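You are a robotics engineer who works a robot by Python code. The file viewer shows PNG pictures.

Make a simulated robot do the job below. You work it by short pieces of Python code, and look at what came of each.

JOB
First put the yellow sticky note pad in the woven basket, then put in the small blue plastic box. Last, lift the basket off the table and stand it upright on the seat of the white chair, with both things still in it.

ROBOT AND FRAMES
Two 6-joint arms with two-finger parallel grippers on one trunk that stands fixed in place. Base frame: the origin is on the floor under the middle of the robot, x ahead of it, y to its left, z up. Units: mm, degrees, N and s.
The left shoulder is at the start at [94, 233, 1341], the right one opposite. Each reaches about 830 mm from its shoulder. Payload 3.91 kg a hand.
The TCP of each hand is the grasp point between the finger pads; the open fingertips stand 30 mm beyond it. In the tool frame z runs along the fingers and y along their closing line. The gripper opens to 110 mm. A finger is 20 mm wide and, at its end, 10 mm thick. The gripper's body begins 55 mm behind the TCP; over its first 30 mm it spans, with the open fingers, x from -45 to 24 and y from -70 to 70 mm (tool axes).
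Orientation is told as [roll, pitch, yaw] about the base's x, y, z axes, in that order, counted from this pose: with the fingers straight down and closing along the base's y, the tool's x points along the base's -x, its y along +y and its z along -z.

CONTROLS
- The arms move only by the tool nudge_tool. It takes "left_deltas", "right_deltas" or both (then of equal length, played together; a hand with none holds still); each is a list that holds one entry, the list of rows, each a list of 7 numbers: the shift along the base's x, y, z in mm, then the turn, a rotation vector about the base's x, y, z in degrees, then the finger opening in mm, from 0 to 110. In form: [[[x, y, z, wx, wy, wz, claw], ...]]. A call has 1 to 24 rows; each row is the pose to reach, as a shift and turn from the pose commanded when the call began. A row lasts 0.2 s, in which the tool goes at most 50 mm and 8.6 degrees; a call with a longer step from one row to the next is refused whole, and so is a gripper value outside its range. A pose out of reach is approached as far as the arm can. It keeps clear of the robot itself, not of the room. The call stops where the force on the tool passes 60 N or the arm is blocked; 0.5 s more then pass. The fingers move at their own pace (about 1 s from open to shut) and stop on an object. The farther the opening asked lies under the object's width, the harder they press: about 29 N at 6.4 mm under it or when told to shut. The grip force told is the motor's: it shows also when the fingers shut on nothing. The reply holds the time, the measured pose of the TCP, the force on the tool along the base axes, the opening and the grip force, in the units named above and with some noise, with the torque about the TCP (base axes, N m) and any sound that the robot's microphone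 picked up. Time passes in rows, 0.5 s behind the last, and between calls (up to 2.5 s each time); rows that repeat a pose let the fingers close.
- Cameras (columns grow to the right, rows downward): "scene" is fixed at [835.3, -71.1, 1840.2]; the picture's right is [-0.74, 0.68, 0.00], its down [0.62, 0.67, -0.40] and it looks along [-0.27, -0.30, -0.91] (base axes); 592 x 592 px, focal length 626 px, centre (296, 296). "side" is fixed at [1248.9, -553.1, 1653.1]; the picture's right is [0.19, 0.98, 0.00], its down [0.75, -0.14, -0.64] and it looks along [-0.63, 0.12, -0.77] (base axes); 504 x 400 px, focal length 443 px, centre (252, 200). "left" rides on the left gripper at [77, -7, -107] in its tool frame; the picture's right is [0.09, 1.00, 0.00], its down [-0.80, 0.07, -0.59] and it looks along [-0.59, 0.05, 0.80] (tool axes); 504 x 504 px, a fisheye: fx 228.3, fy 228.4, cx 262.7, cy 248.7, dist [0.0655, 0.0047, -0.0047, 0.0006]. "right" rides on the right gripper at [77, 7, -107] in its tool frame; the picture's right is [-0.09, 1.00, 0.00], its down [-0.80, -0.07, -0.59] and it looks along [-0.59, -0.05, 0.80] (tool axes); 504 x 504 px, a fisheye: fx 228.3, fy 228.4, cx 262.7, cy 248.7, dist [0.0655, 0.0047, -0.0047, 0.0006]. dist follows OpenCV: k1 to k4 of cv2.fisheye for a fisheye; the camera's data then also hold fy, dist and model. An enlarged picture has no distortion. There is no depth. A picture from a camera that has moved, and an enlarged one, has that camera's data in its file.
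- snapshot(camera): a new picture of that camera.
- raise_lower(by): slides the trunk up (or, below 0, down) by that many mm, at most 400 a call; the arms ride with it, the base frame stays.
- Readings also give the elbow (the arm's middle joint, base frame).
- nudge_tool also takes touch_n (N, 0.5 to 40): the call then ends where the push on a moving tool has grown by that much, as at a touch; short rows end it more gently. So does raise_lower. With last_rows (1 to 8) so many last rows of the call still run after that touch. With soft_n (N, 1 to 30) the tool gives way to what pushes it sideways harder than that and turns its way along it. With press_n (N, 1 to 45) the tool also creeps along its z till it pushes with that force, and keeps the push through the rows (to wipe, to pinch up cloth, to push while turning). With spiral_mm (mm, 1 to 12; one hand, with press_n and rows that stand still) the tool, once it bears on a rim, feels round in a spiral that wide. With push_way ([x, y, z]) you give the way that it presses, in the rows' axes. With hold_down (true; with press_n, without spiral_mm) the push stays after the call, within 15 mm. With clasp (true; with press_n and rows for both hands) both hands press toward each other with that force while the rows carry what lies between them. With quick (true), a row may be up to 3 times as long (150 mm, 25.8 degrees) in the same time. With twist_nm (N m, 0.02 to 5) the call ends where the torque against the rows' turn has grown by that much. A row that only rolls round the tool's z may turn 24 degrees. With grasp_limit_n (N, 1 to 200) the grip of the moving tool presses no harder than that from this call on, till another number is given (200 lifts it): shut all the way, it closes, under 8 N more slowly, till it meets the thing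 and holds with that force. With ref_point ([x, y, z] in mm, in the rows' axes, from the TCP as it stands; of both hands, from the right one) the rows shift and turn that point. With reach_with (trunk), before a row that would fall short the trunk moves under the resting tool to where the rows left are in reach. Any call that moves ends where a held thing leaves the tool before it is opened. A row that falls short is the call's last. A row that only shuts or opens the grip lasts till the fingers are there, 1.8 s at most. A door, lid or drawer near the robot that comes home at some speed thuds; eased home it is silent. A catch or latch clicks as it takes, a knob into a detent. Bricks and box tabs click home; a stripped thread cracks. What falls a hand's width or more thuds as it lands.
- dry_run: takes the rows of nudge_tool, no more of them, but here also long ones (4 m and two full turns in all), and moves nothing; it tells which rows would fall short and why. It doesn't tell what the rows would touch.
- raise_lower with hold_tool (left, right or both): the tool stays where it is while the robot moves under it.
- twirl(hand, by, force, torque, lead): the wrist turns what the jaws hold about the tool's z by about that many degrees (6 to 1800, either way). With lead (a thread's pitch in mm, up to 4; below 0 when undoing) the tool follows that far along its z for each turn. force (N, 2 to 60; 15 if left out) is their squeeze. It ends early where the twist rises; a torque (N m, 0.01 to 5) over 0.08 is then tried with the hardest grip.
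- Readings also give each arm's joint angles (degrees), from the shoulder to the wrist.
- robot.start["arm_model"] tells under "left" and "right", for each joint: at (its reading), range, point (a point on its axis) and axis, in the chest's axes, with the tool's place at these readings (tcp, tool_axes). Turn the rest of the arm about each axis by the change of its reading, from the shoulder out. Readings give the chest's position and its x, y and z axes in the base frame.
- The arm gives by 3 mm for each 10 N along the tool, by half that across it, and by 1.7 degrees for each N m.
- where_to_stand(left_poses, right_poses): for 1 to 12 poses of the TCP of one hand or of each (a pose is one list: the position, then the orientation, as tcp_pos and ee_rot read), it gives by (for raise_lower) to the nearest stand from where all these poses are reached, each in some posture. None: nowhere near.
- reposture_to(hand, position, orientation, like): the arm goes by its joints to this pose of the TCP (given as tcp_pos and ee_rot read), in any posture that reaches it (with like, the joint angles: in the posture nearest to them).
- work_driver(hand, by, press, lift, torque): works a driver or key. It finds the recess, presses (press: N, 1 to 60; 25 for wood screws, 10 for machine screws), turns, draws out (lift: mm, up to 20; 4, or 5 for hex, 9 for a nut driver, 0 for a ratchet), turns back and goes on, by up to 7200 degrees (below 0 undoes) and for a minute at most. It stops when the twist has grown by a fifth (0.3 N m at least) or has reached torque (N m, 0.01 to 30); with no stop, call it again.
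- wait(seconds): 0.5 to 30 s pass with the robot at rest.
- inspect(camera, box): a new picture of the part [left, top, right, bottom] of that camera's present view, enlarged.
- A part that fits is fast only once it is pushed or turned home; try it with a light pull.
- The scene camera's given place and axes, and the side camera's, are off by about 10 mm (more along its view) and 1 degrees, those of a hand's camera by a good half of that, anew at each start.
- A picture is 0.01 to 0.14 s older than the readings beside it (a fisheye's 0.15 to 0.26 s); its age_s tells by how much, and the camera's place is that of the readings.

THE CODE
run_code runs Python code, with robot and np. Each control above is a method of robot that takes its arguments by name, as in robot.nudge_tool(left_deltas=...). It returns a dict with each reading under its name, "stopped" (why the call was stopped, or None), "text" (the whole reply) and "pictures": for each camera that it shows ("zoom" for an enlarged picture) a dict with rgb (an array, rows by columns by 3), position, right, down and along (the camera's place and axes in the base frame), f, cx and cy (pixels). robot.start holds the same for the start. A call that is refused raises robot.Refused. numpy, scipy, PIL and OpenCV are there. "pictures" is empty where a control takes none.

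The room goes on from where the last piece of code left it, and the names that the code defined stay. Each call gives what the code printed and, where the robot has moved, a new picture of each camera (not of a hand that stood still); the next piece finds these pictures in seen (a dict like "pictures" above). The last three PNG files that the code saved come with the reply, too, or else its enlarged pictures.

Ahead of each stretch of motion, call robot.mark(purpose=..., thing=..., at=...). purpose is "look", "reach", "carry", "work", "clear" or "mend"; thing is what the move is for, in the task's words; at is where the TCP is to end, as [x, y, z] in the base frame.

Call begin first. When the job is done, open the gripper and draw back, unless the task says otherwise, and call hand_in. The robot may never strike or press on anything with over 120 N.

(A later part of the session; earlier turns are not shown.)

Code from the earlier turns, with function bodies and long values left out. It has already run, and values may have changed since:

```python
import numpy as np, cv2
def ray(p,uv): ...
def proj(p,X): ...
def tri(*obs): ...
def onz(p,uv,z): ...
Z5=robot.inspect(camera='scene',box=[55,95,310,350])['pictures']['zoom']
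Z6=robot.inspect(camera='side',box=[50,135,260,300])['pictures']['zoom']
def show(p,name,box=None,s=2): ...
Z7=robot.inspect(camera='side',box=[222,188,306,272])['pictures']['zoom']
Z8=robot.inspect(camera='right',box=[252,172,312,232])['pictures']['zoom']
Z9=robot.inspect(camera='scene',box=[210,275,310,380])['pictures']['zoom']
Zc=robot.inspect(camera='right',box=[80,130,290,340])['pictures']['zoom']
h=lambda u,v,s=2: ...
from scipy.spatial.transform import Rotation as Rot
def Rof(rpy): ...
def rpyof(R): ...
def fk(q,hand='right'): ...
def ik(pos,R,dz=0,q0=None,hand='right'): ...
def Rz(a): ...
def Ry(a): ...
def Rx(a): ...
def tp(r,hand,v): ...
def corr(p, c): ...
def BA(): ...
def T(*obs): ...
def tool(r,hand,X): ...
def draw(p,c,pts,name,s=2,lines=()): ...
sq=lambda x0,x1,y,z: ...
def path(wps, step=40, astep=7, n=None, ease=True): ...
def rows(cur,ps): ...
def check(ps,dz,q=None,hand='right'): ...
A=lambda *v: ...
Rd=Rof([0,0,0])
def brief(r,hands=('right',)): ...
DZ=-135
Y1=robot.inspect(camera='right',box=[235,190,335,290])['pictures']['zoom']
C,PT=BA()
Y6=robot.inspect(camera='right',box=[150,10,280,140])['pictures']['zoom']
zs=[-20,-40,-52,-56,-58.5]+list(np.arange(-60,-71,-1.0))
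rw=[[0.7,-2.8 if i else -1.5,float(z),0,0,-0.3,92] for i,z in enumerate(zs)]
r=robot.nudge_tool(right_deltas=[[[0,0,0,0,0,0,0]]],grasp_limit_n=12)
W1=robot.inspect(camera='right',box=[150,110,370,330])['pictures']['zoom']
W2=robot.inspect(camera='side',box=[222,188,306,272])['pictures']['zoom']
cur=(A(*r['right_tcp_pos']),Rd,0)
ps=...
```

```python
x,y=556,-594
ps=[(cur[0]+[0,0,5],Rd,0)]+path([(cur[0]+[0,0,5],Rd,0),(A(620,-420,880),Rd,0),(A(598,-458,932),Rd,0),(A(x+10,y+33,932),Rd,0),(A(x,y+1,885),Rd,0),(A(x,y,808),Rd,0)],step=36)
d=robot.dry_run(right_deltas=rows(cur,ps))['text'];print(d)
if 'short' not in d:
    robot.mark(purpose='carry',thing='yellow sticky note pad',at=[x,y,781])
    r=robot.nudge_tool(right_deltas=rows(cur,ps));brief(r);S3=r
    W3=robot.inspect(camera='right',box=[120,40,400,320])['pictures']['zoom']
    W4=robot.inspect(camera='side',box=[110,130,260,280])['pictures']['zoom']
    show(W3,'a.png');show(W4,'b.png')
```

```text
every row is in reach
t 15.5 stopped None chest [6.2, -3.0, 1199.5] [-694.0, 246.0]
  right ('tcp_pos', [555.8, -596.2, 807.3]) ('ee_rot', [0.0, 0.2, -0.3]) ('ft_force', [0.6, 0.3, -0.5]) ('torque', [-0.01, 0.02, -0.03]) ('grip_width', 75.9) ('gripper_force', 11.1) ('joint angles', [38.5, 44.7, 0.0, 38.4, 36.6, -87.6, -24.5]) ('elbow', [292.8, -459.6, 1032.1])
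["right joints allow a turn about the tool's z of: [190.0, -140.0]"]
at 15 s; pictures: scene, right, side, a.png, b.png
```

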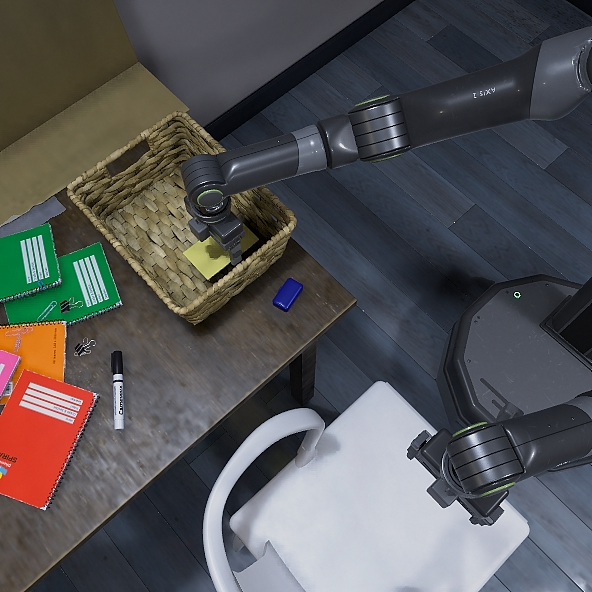

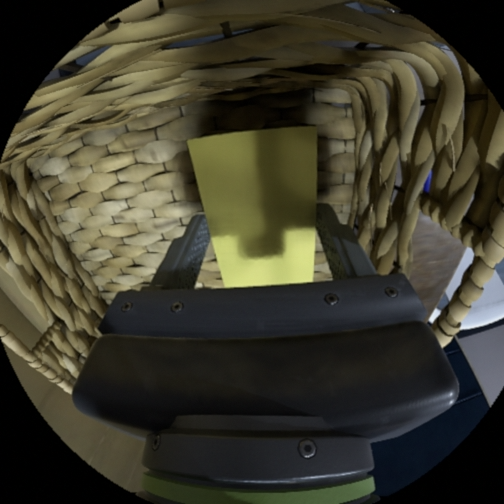

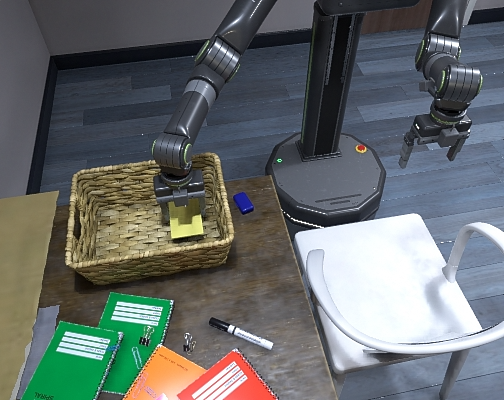

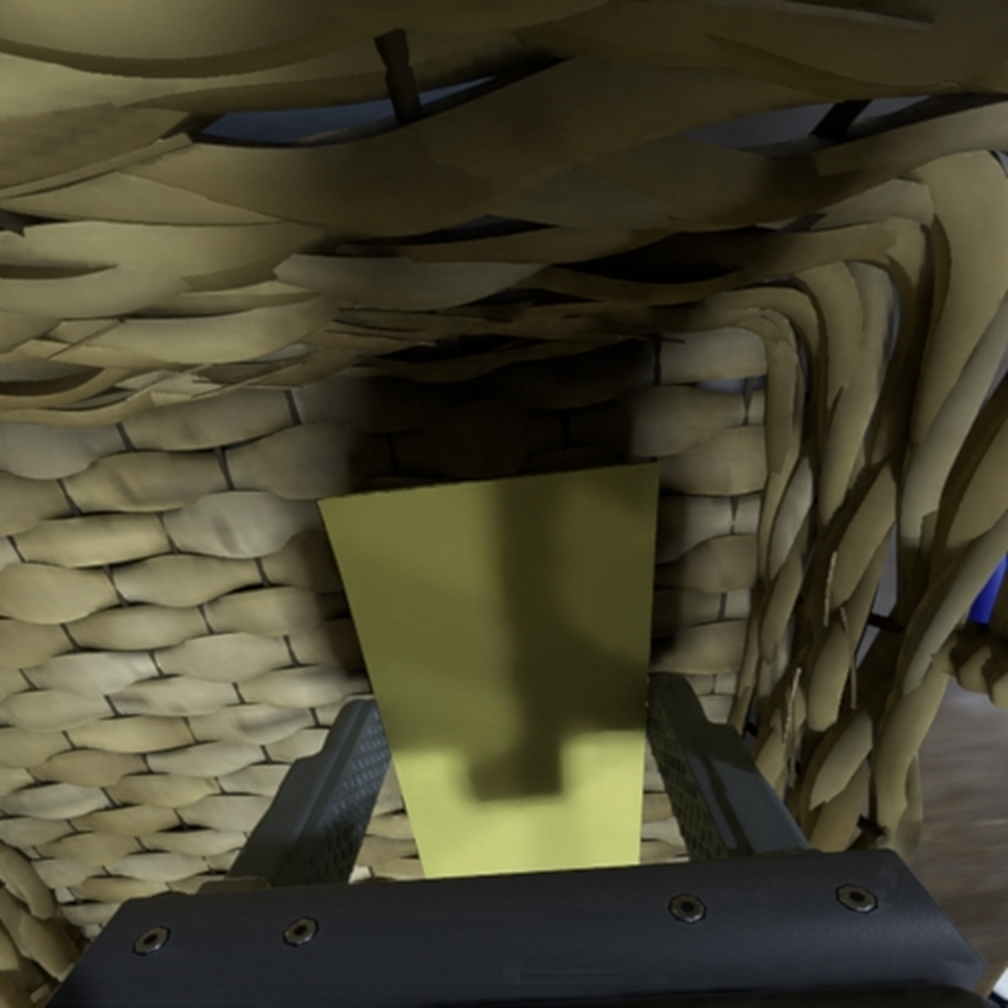

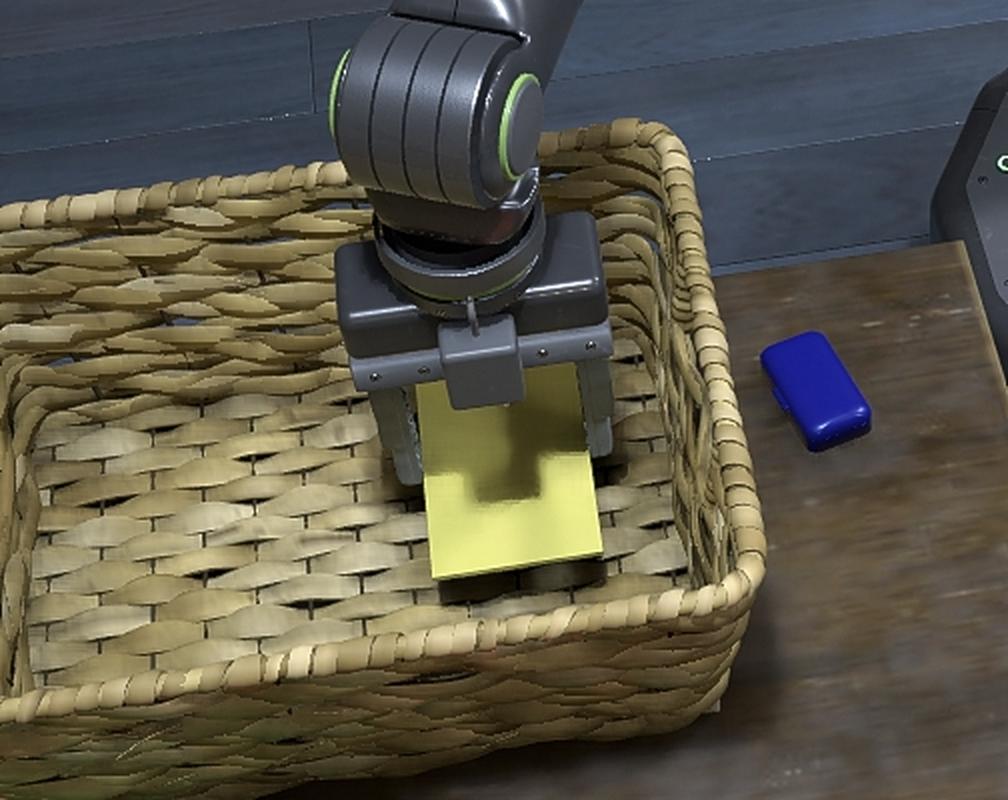

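```python
zs=[-5,-10,-14,-17]+list(np.arange(-19,-37,-1.5))
r=robot.nudge_tool(right_deltas=[[[0,0,float(z),0,0,0,0] for z in zs]],touch_n=2.5);brief(r)
def boxfit(p,c,z):
    im=p['rgb'].astype(int);m=((im[...,2]>im[...,0]+35)&(im[...,2]>im[...,1]+35)).astype(np.uint8)
    cs,_=cv2.findContours(m,cv2.RETR_EXTERNAL,cv2.CHAIN_APPROX_NONE);cc=max(cs,key=cv2.contourArea)[:,0]
    pts=np.array([onz(corr(p,C[c]),uv+.5,z)[:2] for uv in cc],np.float32)
    return [np.round(v,1) for v in cv2.minAreaRect(pts)]
for p,c in [(Y6,'right'),(Y1,'right'),(Z8,'right'),(Z9,'scene'),(Z7,'side')]: print(c,boxfit(p,c,752))
W3b=robot.inspect(camera='right',box=[150,110,370,330])['pictures']['zoom']
show(W3b,'a.png')
```

```text
t 18.8 stopped stopped in row 14 (right hand): the force on the tool changed by as much as was asked; the commanded pose now lies on the row's line, as far along as the tool got chest [6.1, -2.9, 1199.5] [-694.0, 246.0]
  right ('tcp_pos', [557.0, -594.4, 779.2]) ('ee_rot', [0.0, 0.2, -0.3]) ('ft_force', [-0.2, 1.0, 0.7]) ('torque', [-0.01, 0.01, 0.03]) ('grip_width', 75.9) ('gripper_force', 10.8) ('joint angles', [40.3, 42.8, 0.0, 30.8, 35.0, -82.1, -27.1]) ('elbow', [304.8, -449.4, 1028.2])
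["right joints allow a turn about the tool's z of: [200.0, -140.0]", "stopped in row 14 (right hand): the force on the tool changed by as much as was asked; the commanded pose now lies on the row's line, as far along as the tool got"]
right [array([ 523.5, -445.3]), array([61.8, 37.6]), np.float64(15.2)]
right [array([ 523.5, -445. ]), array([62.8, 37.7]), np.float64(15.4)]
right [array([ 524. , -445.9]), array([62.4, 37.8]), np.float64(15.3)]
scene [array([ 523.4, -444.9]), array([62.6, 38.2]), np.float64(15.0)]
side [array([ 525.7, -445.4]), array([68.6, 38.5]), np.float64(15.5)]
at 19 s; pictures: scene, right, side, a.png
```

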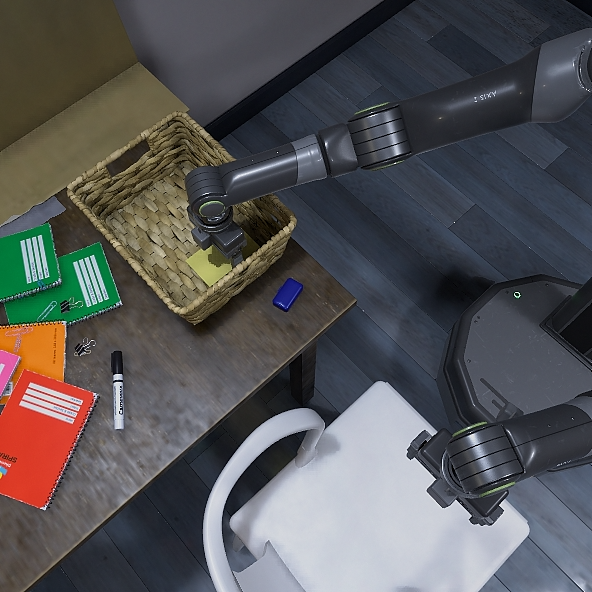

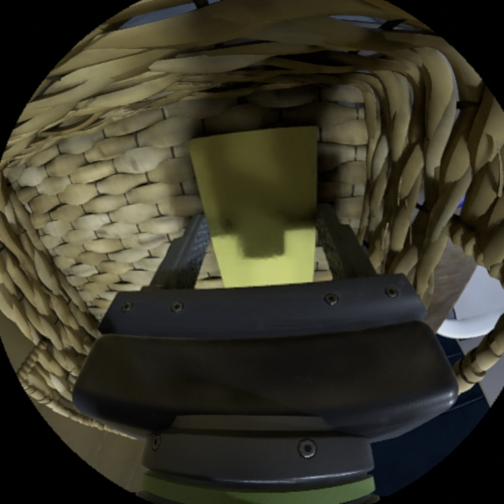

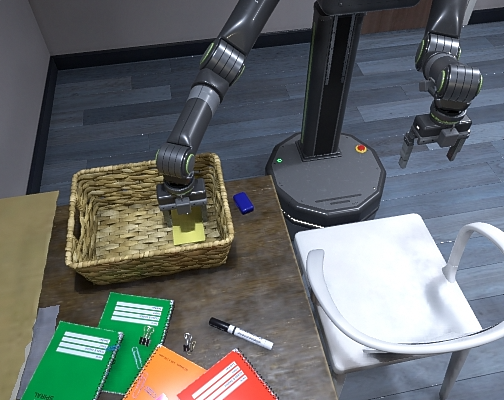

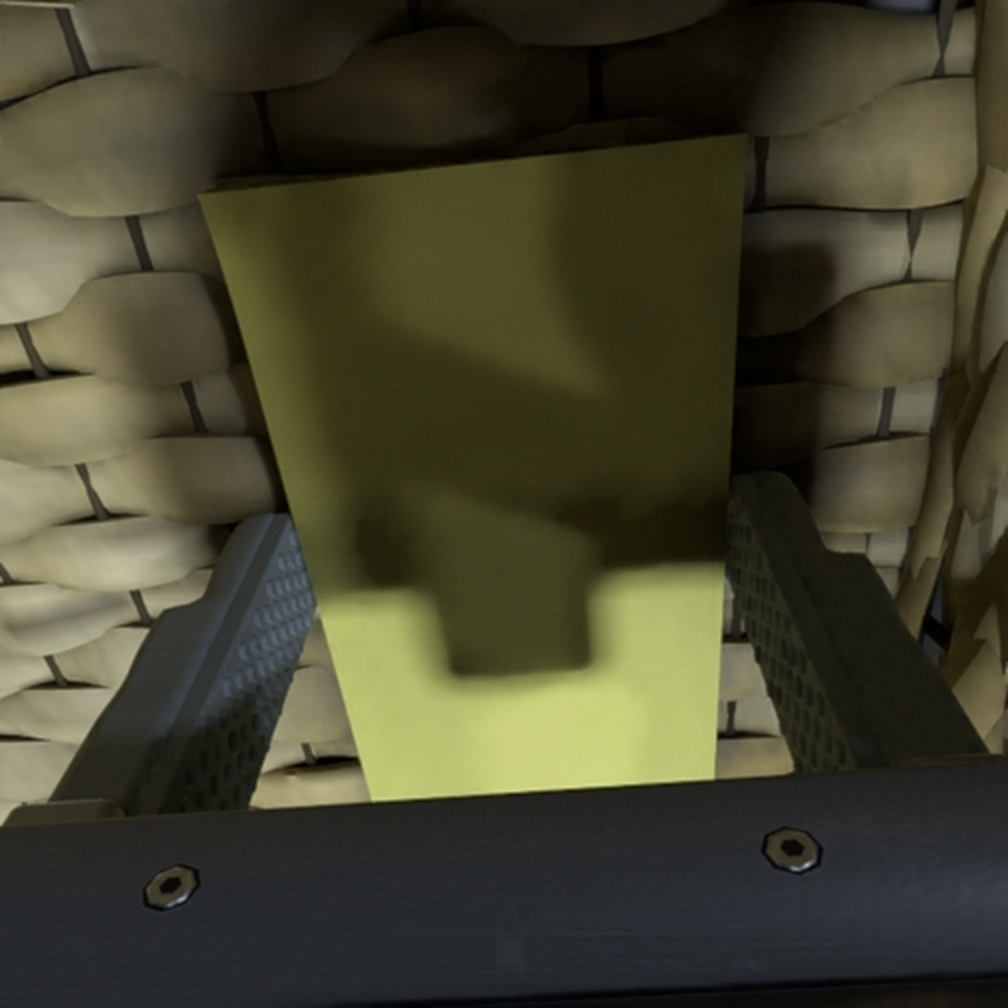

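```python
Rb=Rof([0,-10,-74.8])
tipb=A(523.5,-446.4,744);Pb=tipb-30*Rb[:,2];print(Pb,Rb[:,2])
cur=(A(*r['right_tcp_pos']),Rd,88)
ps=path([cur,(A(557,-590,860),Rof([0,-1,-6]),88),(A(552,-560,922),Ry(-3)@Rof([0,-4,-30]),88),(A(538,-480,925),Ry(-7)@Rof([0,-8,-60]),86),(A(524,-432,880),Ry(-3)@Rof([0,-10,-74]),84),(Pb-45*Rb[:,2],Rb,82)],step=40,astep=7.5)
q=check(ps+[(Pb,Rb,82)],DZ,r['right_joint angles'])
# clearance of a simple gripper model against the basket's walls
def boxpts(x0,x1,y0,y1,z0,z1,d=4):
    g=np.stack(np.meshgrid(*[np.linspace(a,b,max(2,int(abs(b-a)/d)+1)) for a,b in [(x0,x1),(y0,y1),(z0,z1)]],indexing='ij'),-1)
    m=np.ones(g.shape[:3],bool);m[1:-1,1:-1,1:-1]=False;return g[m]
def gpts(g):
    return np.vstack([boxpts(-10,10,g/2,g/2+10,0,30),boxpts(-10,10,-g/2-10,-g/2,0,30),boxpts(-12,12,g/2,g/2+15,-70,0),boxpts(-12,12,-g/2-15,-g/2,-70,0),boxpts(-27,27,-56,56,-115,-55),boxpts(-45,-27,-18,18,-108,-56),boxpts(-43,43,-43,43,-200,-115,8)])
from scipy.spatial import cKDTree
def ring(x0,x1,y0,y1,z): return boxpts(x0,x1,y0,y1,z,z)[::2][lambda_mask(x0,x1,y0,y1,z)] if False else np.array([(x,y,z) for x in np.arange(x0,x1,3) for y in (y0,y1)]+[(x,y,z) for y in np.arange(y0,y1,3) for x in (x0,x1)])
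BW=np.vstack([ring(449+24*t,711-24*t,-838+18*t,-500-18*t,863-118*t) for t in np.linspace(0,1,35)]);KT=cKDTree(BW)
def clr(ps,g=None,start=None):
    out=[];pp=([start] if start else [])+list(ps)
    for a,b in zip(pp[:-1],pp[1:]):
        m=1e9
        for t in (.33,.66,1):
            p=a[0]+(b[0]-a[0])*t;R=Rot.from_rotvec(t*Rot.from_matrix(b[1]@a[1].T).as_rotvec()).as_matrix()@a[1]
            m=min(m,KT.query(gpts(g or b[2])@R.T+p)[0].min()-8.5)
        out.append(round(m))
    return out
print(clr(ps+[(Pb,Rb,82)],start=cur))
print(len(ps),robot.dry_run(right_deltas=rows(cur,ps+[(Pb,Rb,82)]))['text'])
```

```text
[ 522.13413981 -441.37279933  773.54423259] [ 0.04552867 -0.16757336 -0.98480775]
   [ 557. -594.  795.] [-0. -0. -1.] 88 [ 40.6  43.7   0.   32.9  35.4 -84.5 -26.3] 0.0 [ 306. -454. 1029.] [ 557. -594.  985.]
   [ 557. -593.  827.] [-0. -0. -2.] 88 [ 39.   45.6   0.   40.9  37.2 -90.2 -21.4] 0.0 [ 295. -465. 1030.] [ 556. -593. 1017.]
   [ 557. -589.  866.] [ 0. -1. -7.] 88 [ 37.8  48.1   0.   49.3  39.8 -96.  -13.2] 0.0 [ 286. -477. 1035.] [ 553. -589. 1056.]
   [ 556. -582.  894.] [  0.  -3. -14.] 88 [ 36.3  50.    0.   56.8  42.6 -99.3  -2.2] 0.0 [ 275. -486. 1037.] [ 546. -580. 1084.]
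   [ 554. -573.  912.] [  1.  -5. -21.] 88 [  34.7   51.3    0.    62.9   44.6 -100.9    8.5] 0.0 [ 266. -492. 1037.] [ 539. -569. 1101.]
   [ 552. -562.  921.] [  1.  -6. -29.] 88 [  32.9   51.9    0.    68.2   45.8 -101.4   19. ] 0.0 [ 258. -496. 1034.] [ 532. -556. 1110.]
   [ 550. -549.  923.] [  2.  -8. -36.] 88 [  30.9   51.7    0.    73.5   46.  -101.4   29.5] 0.0 [ 250. -497. 1028.] [ 525. -540. 1111.]
   [ 547. -531.  924.] [  3. -10. -43.] 88 [  28.8   51.1    0.    79.3   45.3 -101.5   40.4] 0.0 [ 242. -496. 1019.] [ 517. -518. 1111.]
   [ 544. -511.  925.] [  5. -11. -51.] 87 [  27.1   49.8    0.    85.    43.6 -102.6   51.3] 0.0 [ 237. -492. 1009.] [ 509. -493. 1111.]
   [ 540. -489.  925.] [  6. -12. -58.] 86 [  26.3   47.7    0.    89.9   41.1 -104.9   61.6] 0.0 [ 236. -484.  998.] [ 503. -467. 1110.]
   [ 534. -465.  920.] [  6. -11. -66.] 86 [  26.    44.3    0.    93.5   37.4 -108.5   70.8] 0.0 [ 239. -469.  983.] [ 501. -440. 1105.]
   [ 528. -440.  898.] [  4. -11. -72.] 85 [  25.3   38.7    0.    95.    30.7 -112.2   77.5] 0.0 [ 243. -444.  960.] [ 503. -410. 1084.]
   [ 522. -432.  861.] [  2. -11. -75.] 83 [  23.6   34.5    0.    92.4   25.3 -111.1   77.9] 0.0 [ 238. -424.  941.] [ 507. -400. 1048.]
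   [ 520. -433.  832.] [  1. -10. -75.] 82 [  22.4   32.5    0.    88.8   22.8 -108.1   76.4] 0.0 [ 233. -415.  932.] [ 510. -401. 1019.]
   [ 520. -434.  818.] [  0. -10. -75.] 82 [  22.    31.6    0.    86.9   21.9 -106.5   75.6] 0.0 [ 231. -410.  928.] [ 511. -402. 1005.]
   [ 522. -441.  774.] [  0. -10. -75.] 82 [ 20.9  29.7   0.   80.1  19.5 -98.9  73.3] 0.0 [ 226. -401.  919.] [ 514. -409.  961.]
[15, 17, 20, 18, 17, 19, 22, 23, 26, 19, 15, 11, 25, 34, 25, 16]
15 every row is in reach
at 19 s; pictures: scene, side
```

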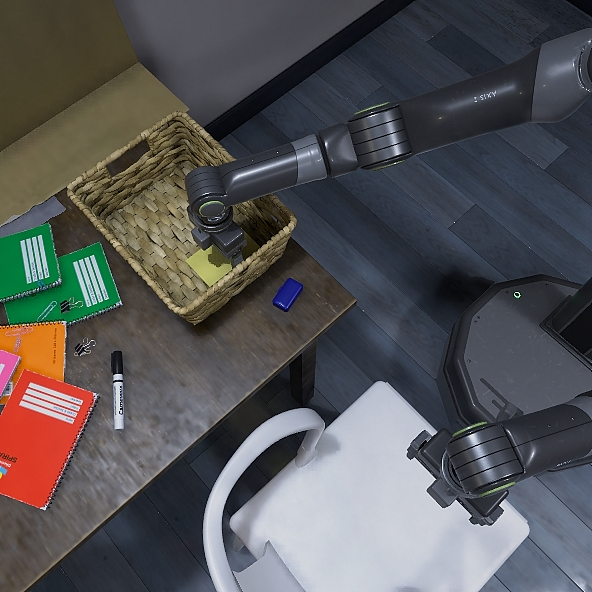

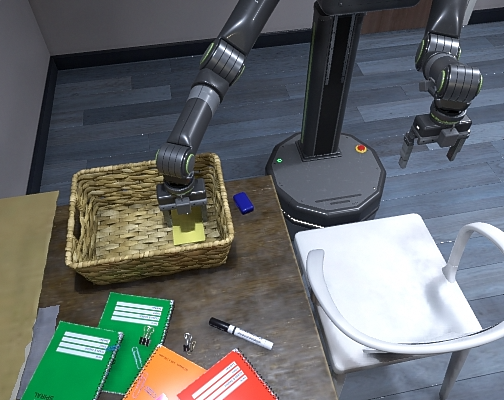

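```python
ps=path([cur,(A(557,-591,862),Rof([0,-1,-6]),88),(A(552,-560,928),Ry(-3)@Rof([0,-4,-30]),88),(A(538,-475,932),Ry(-8)@Rof([0,-8,-60]),88),(A(524,-429,882),Ry(-4)@Rof([0,-10,-74]),84),(Pb-45*Rb[:,2],Rb,82)],step=40,astep=7.5)
print(clr(ps,start=cur))
d=robot.dry_run(right_deltas=rows(cur,ps))['text'];print(d)
if 'short' not in d:
    robot.mark(purpose='clear',thing='yellow sticky note pad',at=list(map(float,cur[0])))
    r=robot.nudge_tool(right_deltas=[[[0,0,0,0,0,0,88]]]);brief(r)
    if r['right_grip_width']>84:
        robot.mark(purpose='reach',thing='small blue plastic box',at=list(map(float,Pb)))
        r=robot.nudge_tool(right_deltas=rows(cur,ps));brief(r);S4=r
        V1=robot.inspect(camera='right',box=[150,90,370,310])['pictures']['zoom']
        print(boxfit(V1,'right',752))
        show(V1,'a.png')
```

```text
[15, 17, 20, 21, 19, 22, 27, 29, 31, 30, 23, 19, 18, 32, 35, 25]
every row is in reach
t 19.5 stopped None chest [6.0, -2.8, 1199.5] [-694.0, 246.0]
  right ('tcp_pos', [556.2, -595.6, 779.2]) ('ee_rot', [0.0, 0.3, -0.3]) ('ft_force', [-0.7, 0.3, 1.0]) ('torque', [-0.01, 0.03, -0.04]) ('grip_width', 87.6) ('gripper_force', 0.1) ('joint angles', [40.3, 42.8, 0.0, 30.7, 35.0, -82.1, -27.3]) ('elbow', [307.2, -451.0, 1030.8])
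["right joints allow a turn about the tool's z of: [200.0, -140.0]"]
t 24.2 stopped None chest [4.5, -1.6, 1198.5] [-694.0, 246.0]
  right ('tcp_pos', [517.8, -432.6, 817.5]) ('ee_rot', [0.2, -10.0, -75.4]) ('ft_force', [0.2, 0.6, -0.7]) ('torque', [0.02, 0.0, 0.01]) ('grip_width', 81.8) ('gripper_force', 0.1) ('joint angles', [21.1, 31.5, 0.0, 88.4, 21.8, -106.5, 76.6]) ('elbow', [225.3, -409.3, 929.3])
["right joints allow a turn about the tool's z of: [90.0, -240.0]"]
[array([ 522.9, -443.5]), array([61.7, 40.9]), np.float64(15.2)]
at 24 s; pictures: scene, right, side, a.png
```

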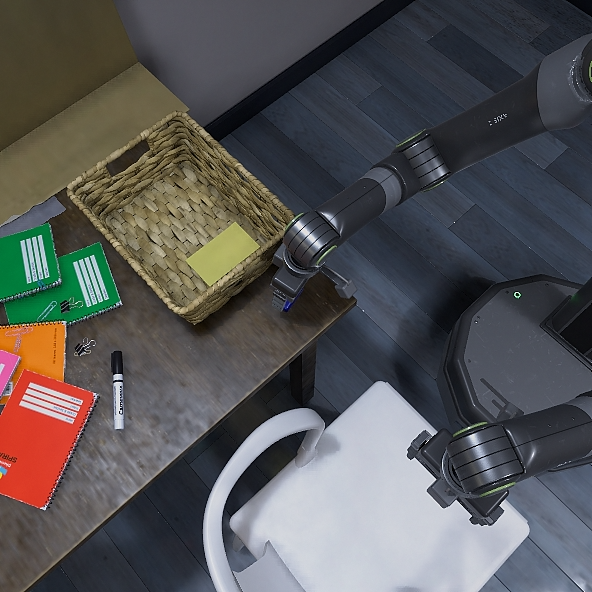

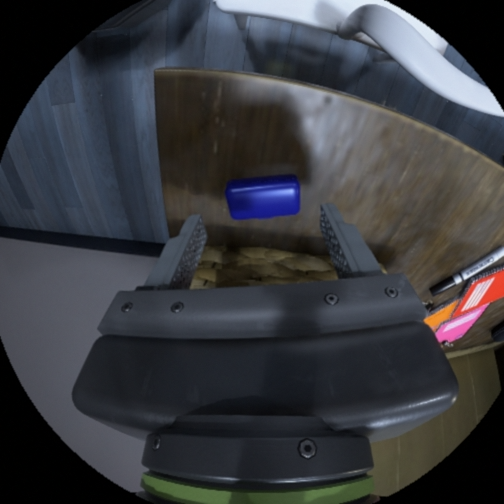

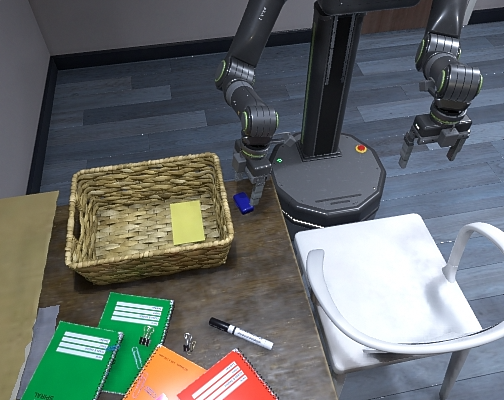

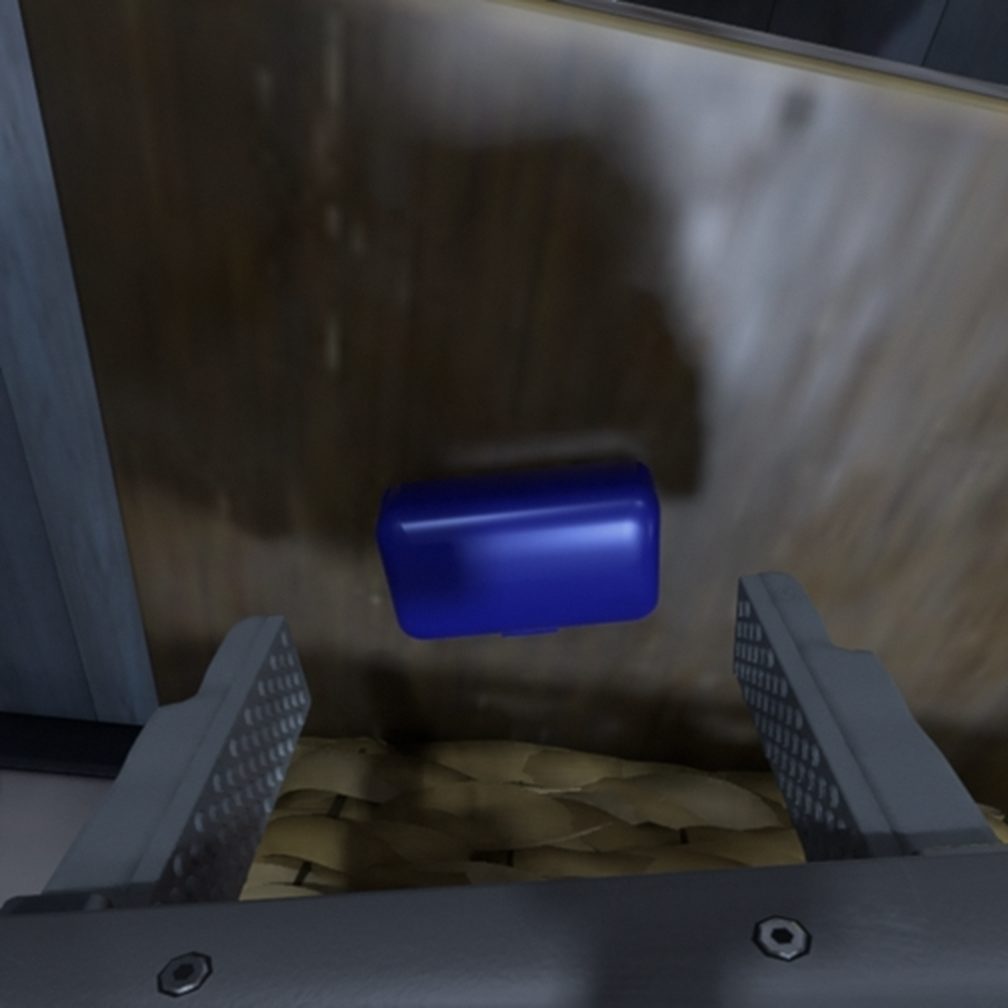

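```python
def meas(r,hand='right',g=None): return (A(*r[hand+'_tcp_pos']),Rof(r[hand+'_ee_rot']),r[hand+'_grip_width'] if g is None else g)
cur=meas(r,g=82)
ps=path([cur,(A(521.6,-440.8,774.2),Rb,80)],n=5)
r=robot.nudge_tool(right_deltas=rows(cur,ps));brief(r)
if r['stopped'] is None and np.linalg.norm(A(*r['right_tcp_pos'])-ps[-1][0])<3.5 and np.linalg.norm(r['right_ft_force'])<5:
    r=robot.nudge_tool(right_deltas=[[[0,0,0,0,0,0,0]]],grasp_limit_n=12);brief(r)
V1=robot.inspect(camera='right',box=[150,90,370,310])['pictures']['zoom'];show(V1,'a.png')
V2=robot.inspect(camera='side',box=[190,110,320,240])['pictures']['zoom'];show(V2,'b.png')
V3=robot.inspect(camera='scene',box=[240,200,370,330])['pictures']['zoom'];show(V3,'c.png',s=1.5)
S5=r
```

```text
t 25.6 stopped None chest [0.1, 0.2, 1198.8] [-694.0, 246.0]
  right ('tcp_pos', [523.5, -441.0, 787.7]) ('ee_rot', [2.0, -10.0, -74.4]) ('ft_force', [-5.3, 3.0, 23.6]) ('torque', [0.46, -0.76, 0.2]) ('grip_width', 81.1) ('gripper_force', 0.0) ('joint angles', [20.3, 30.6, 0.0, 82.2, 21.2, -98.2, 73.6]) ('elbow', [221.6, -403.4, 925.0])
["right joints allow a turn about the tool's z of: [100.0, -240.0]"]
at 26 s; pictures: scene, right, side, a.png, b.png, c.png
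```

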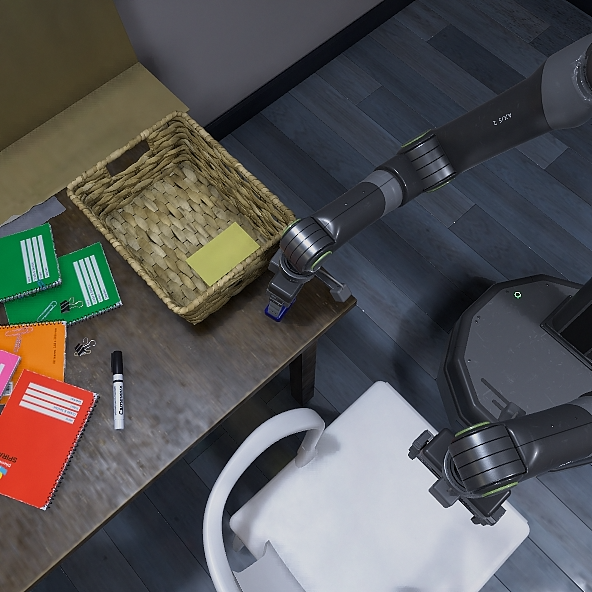

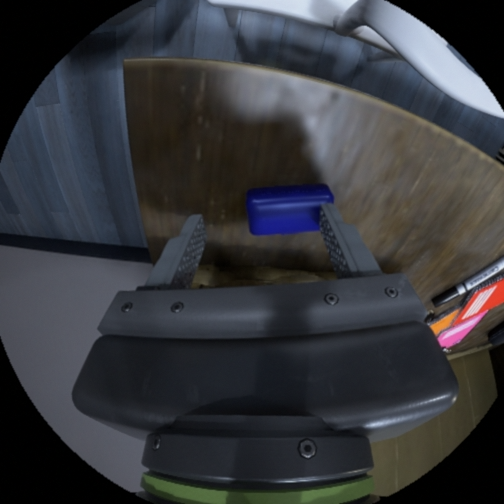

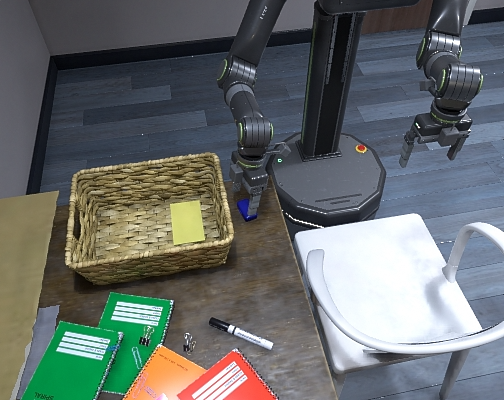

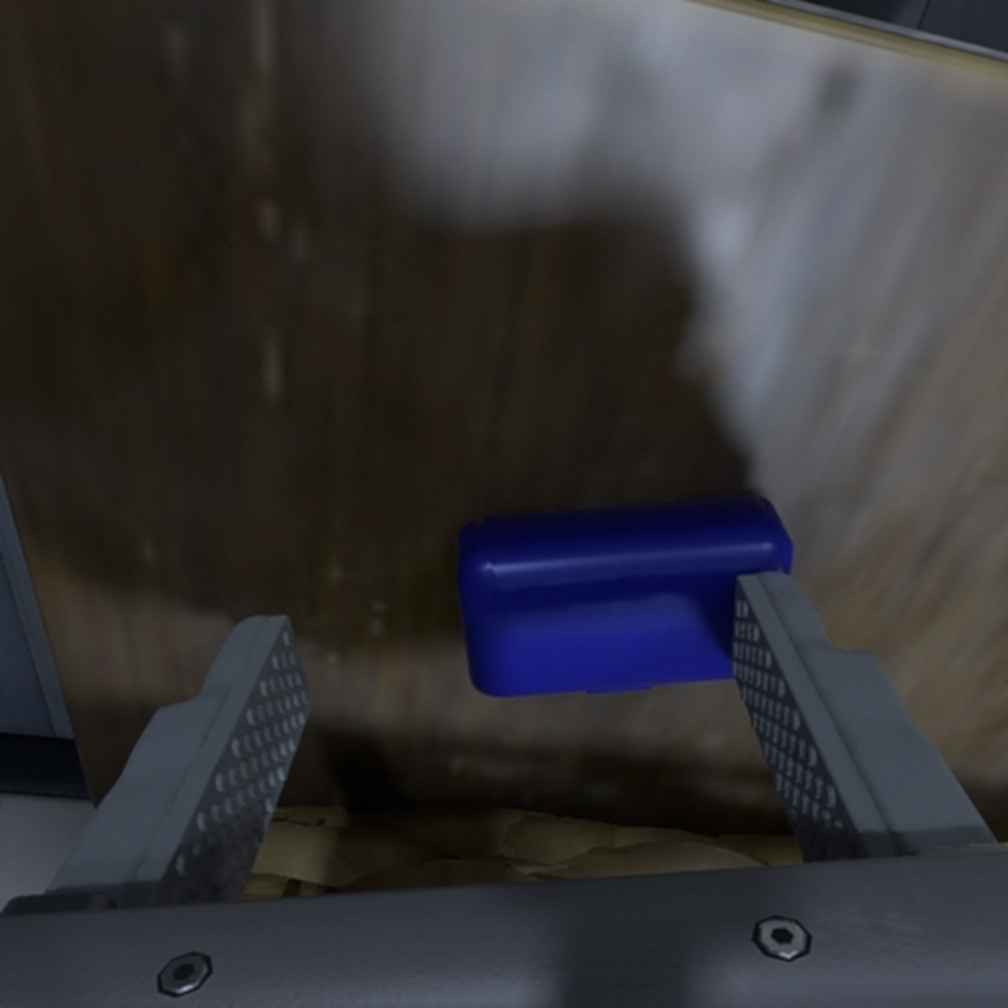

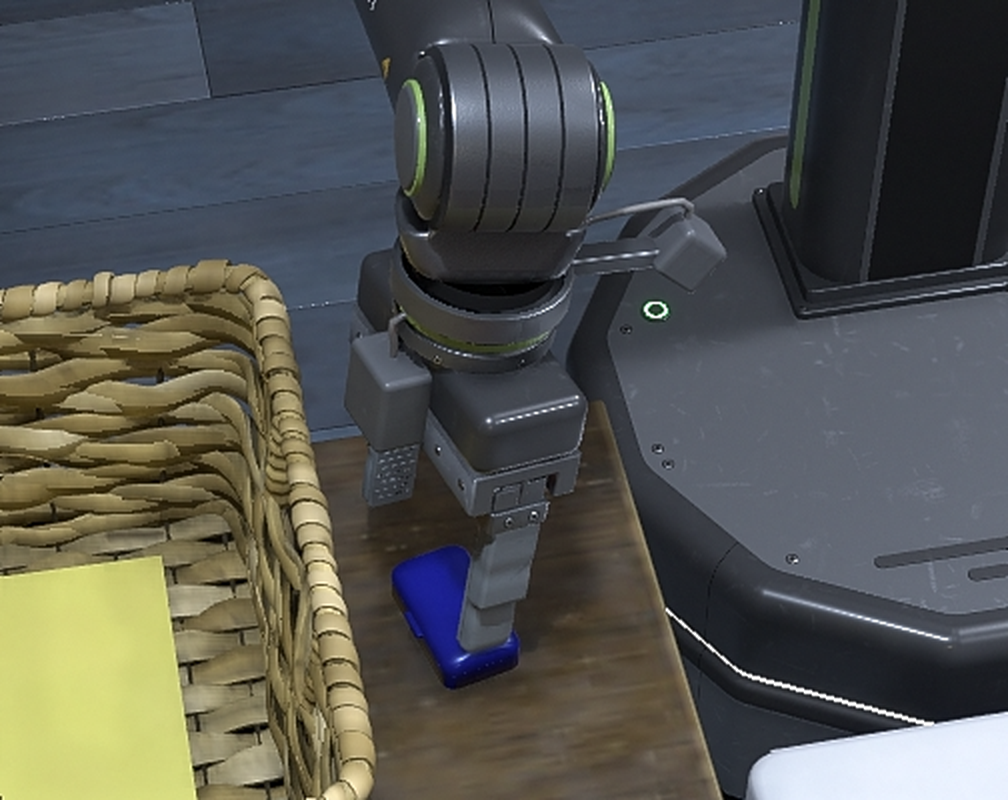

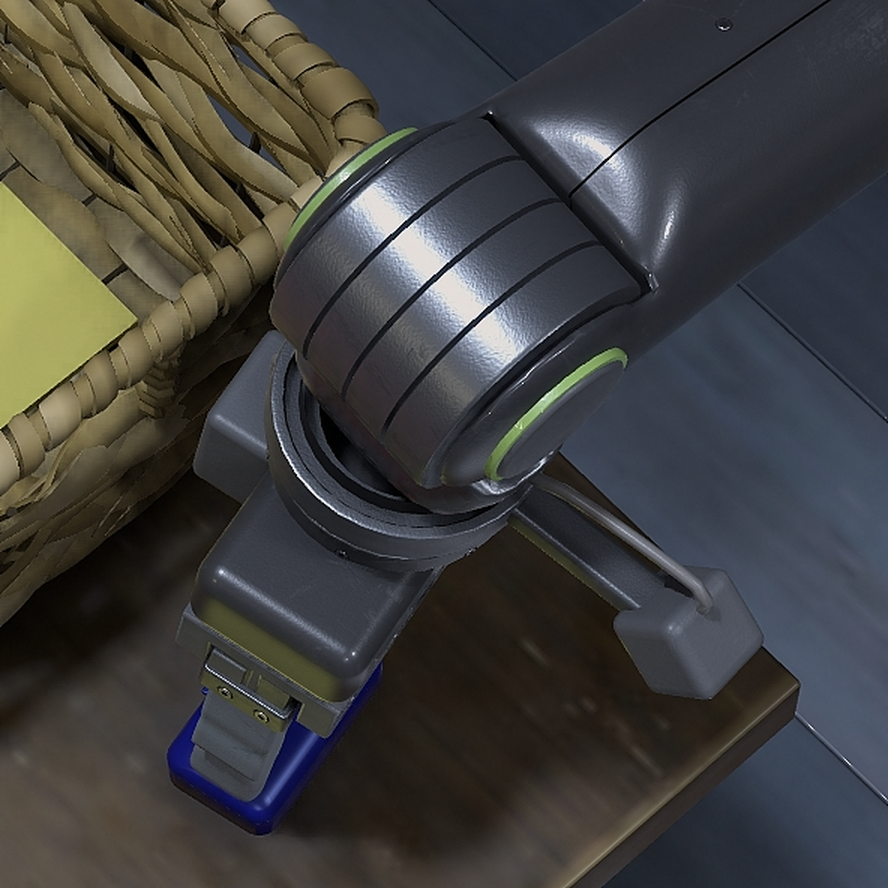

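```python
print(boxfit(V1,'right',752))
bx=boxfit(V1,'right',752)[0]-A(522.9,-443.5);print(bx)
cur=ps[-1]
up=cur[0]-24*Rb[:,2]
tgt=cur[0]-28*Rb[:,2]+[bx[0],bx[1],0]
robot.mark(purpose='mend',thing='small blue plastic box',at=list(map(float,tgt)))
ps=[(cur[0]-12*Rb[:,2],Rb,81),(up,Rb,81),((up+tgt)/2+[0,0,2],Rb,88),(tgt,Rb,88)]
if np.linalg.norm(bx)<35:
    r=robot.nudge_tool(right_deltas=rows(cur,ps));brief(r)
V1=robot.inspect(camera='right',box=[150,90,370,310])['pictures']['zoom'];show(V1,'a.png')
V2=robot.inspect(camera='side',box=[190,110,320,240])['pictures']['zoom'];show(V2,'b.png')
print(boxfit(V1,'right',752))
```

```text
[array([ 546.7, -436.7]), array([60.8, 40.9]), np.float64(13.1)]
[23.8  6.8]
t 27.4 stopped None chest [4.4, -2.8, 1199.4] [-694.0, 246.0]
  right ('tcp_pos', [544.2, -432.7, 801.8]) ('ee_rot', [0.0, -10.0, -74.4]) ('ft_force', [-0.5, 0.5, -0.1]) ('torque', [0.0, -0.01, -0.02]) ('grip_width', 87.8) ('gripper_force', 0.1) ('joint angles', [24.7, 29.2, 0.0, 80.2, 18.8, -102.4, 73.2]) ('elbow', [245.6, -394.3, 931.0])
["right joints allow a turn about the tool's z of: [100.0, -240.0]"]
[array([ 546. , -438.8]), array([61.3, 41.1]), np.float64(13.6)]
at 27 s; pictures: scene, right, side, a.png, b.png
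```

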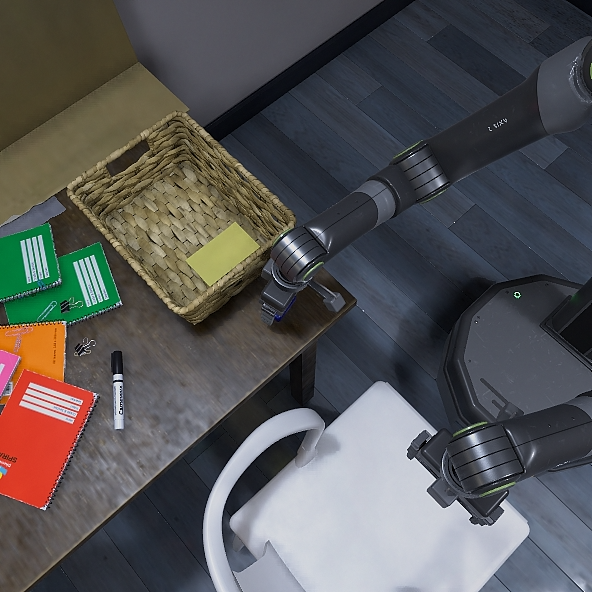

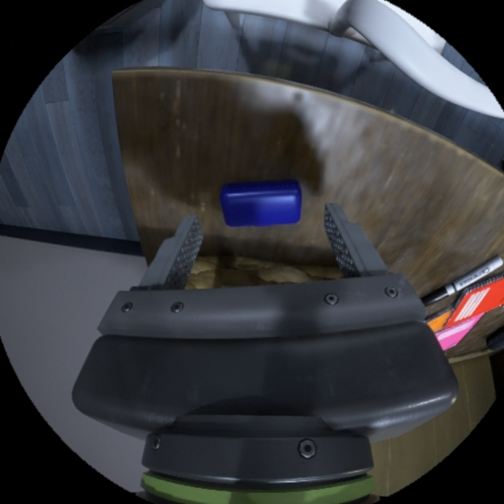

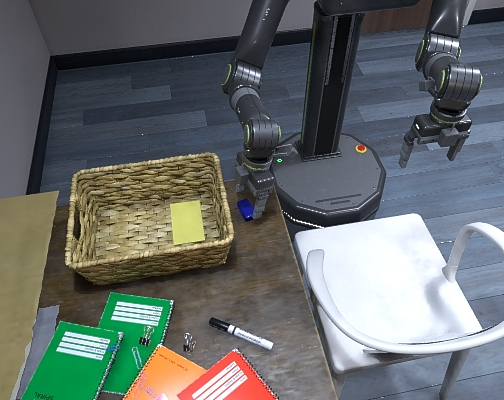

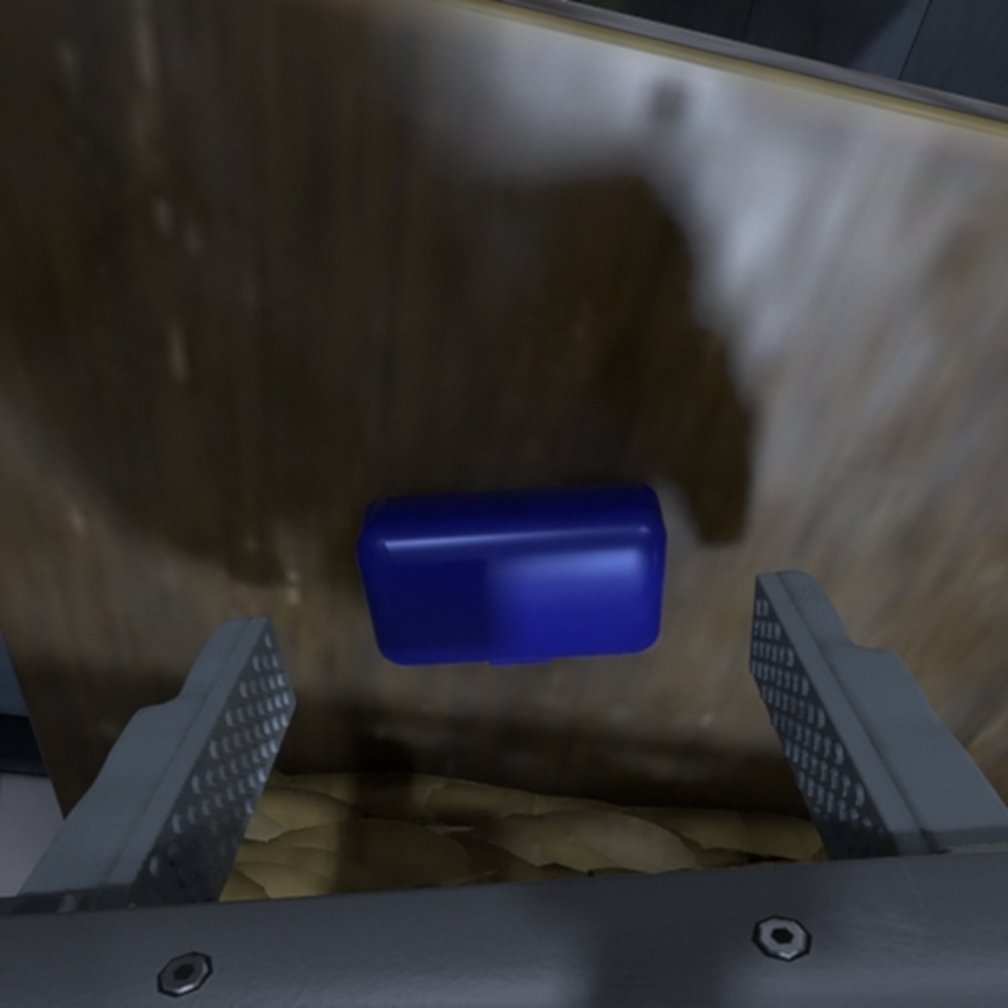

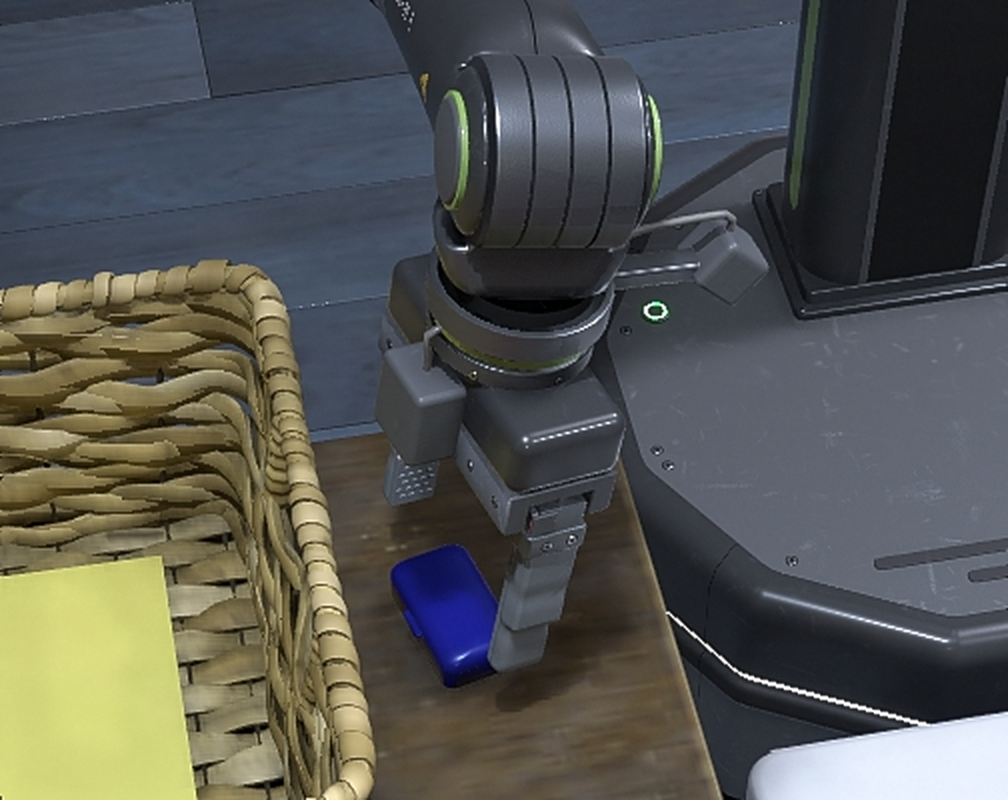

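```python
Rb=Rof([0,-10,-76.2])
cur=meas(r,g=88);tgt=A(545,-436.6,774.2)
ps=path([cur,(tgt,Rb,88)],n=6,ease=False)
robot.mark(purpose='reach',thing='small blue plastic box',at=list(map(float,tgt)))
r=robot.nudge_tool(right_deltas=rows(cur,ps),touch_n=4);brief(r)
V1=robot.inspect(camera='right',box=[150,90,370,310])['pictures']['zoom'];b=boxfit(V1,'right',752);print(b)
if r['stopped'] is None and np.linalg.norm(A(*r['right_tcp_pos'])-tgt)<3.5 and np.linalg.norm(b[0]-A(546,-438.8))<5:
    r=robot.nudge_tool(right_deltas=[[[0,0,0,0,0,0,0]]],grasp_limit_n=12);brief(r)
V1=robot.inspect(camera='right',box=[150,90,370,310])['pictures']['zoom'];show(V1,'a.png')
V2=robot.inspect(camera='side',box=[190,110,320,240])['pictures']['zoom'];show(V2,'b.png')
```

```text
t 29.1 stopped None chest [4.7, -2.7, 1199.4] [-694.0, 246.0]
  right ('tcp_pos', [546.3, -433.8, 775.8]) ('ee_rot', [-0.3, -9.7, -76.4]) ('ft_force', [-0.1, -0.3, 0.0]) ('torque', [0.05, 0.0, -0.01]) ('grip_width', 87.8) ('gripper_force', 0.1) ('joint angles', [24.6, 27.9, 0.0, 75.3, 17.4, -98.2, 74.0]) ('elbow', [243.9, -389.6, 929.1])
["right joints allow a turn about the tool's z of: [90.0, -240.0]"]
[array([ 546.5, -437.3]), array([60.8, 42.2]), np.float64(14.2)]
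t 31.4 stopped None chest [4.5, -2.6, 1199.4] [-694.0, 246.0]
  right ('tcp_pos', [546.3, -434.0, 776.1]) ('ee_rot', [-0.2, -10.0, -76.3]) ('ft_force', [1.3, -1.2, 0.7]) ('torque', [0.02, 0.02, 0.01]) ('grip_width', 61.6) ('gripper_force', 11.9) ('joint angles', [24.5, 27.9, 0.0, 75.4, 17.3, -98.1, 74.0]) ('elbow', [246.7, -387.4, 930.2])
["right joints allow a turn about the tool's z of: [90.0, -240.0]"]
at 31 s; pictures: scene, right, side, a.png, b.png
```

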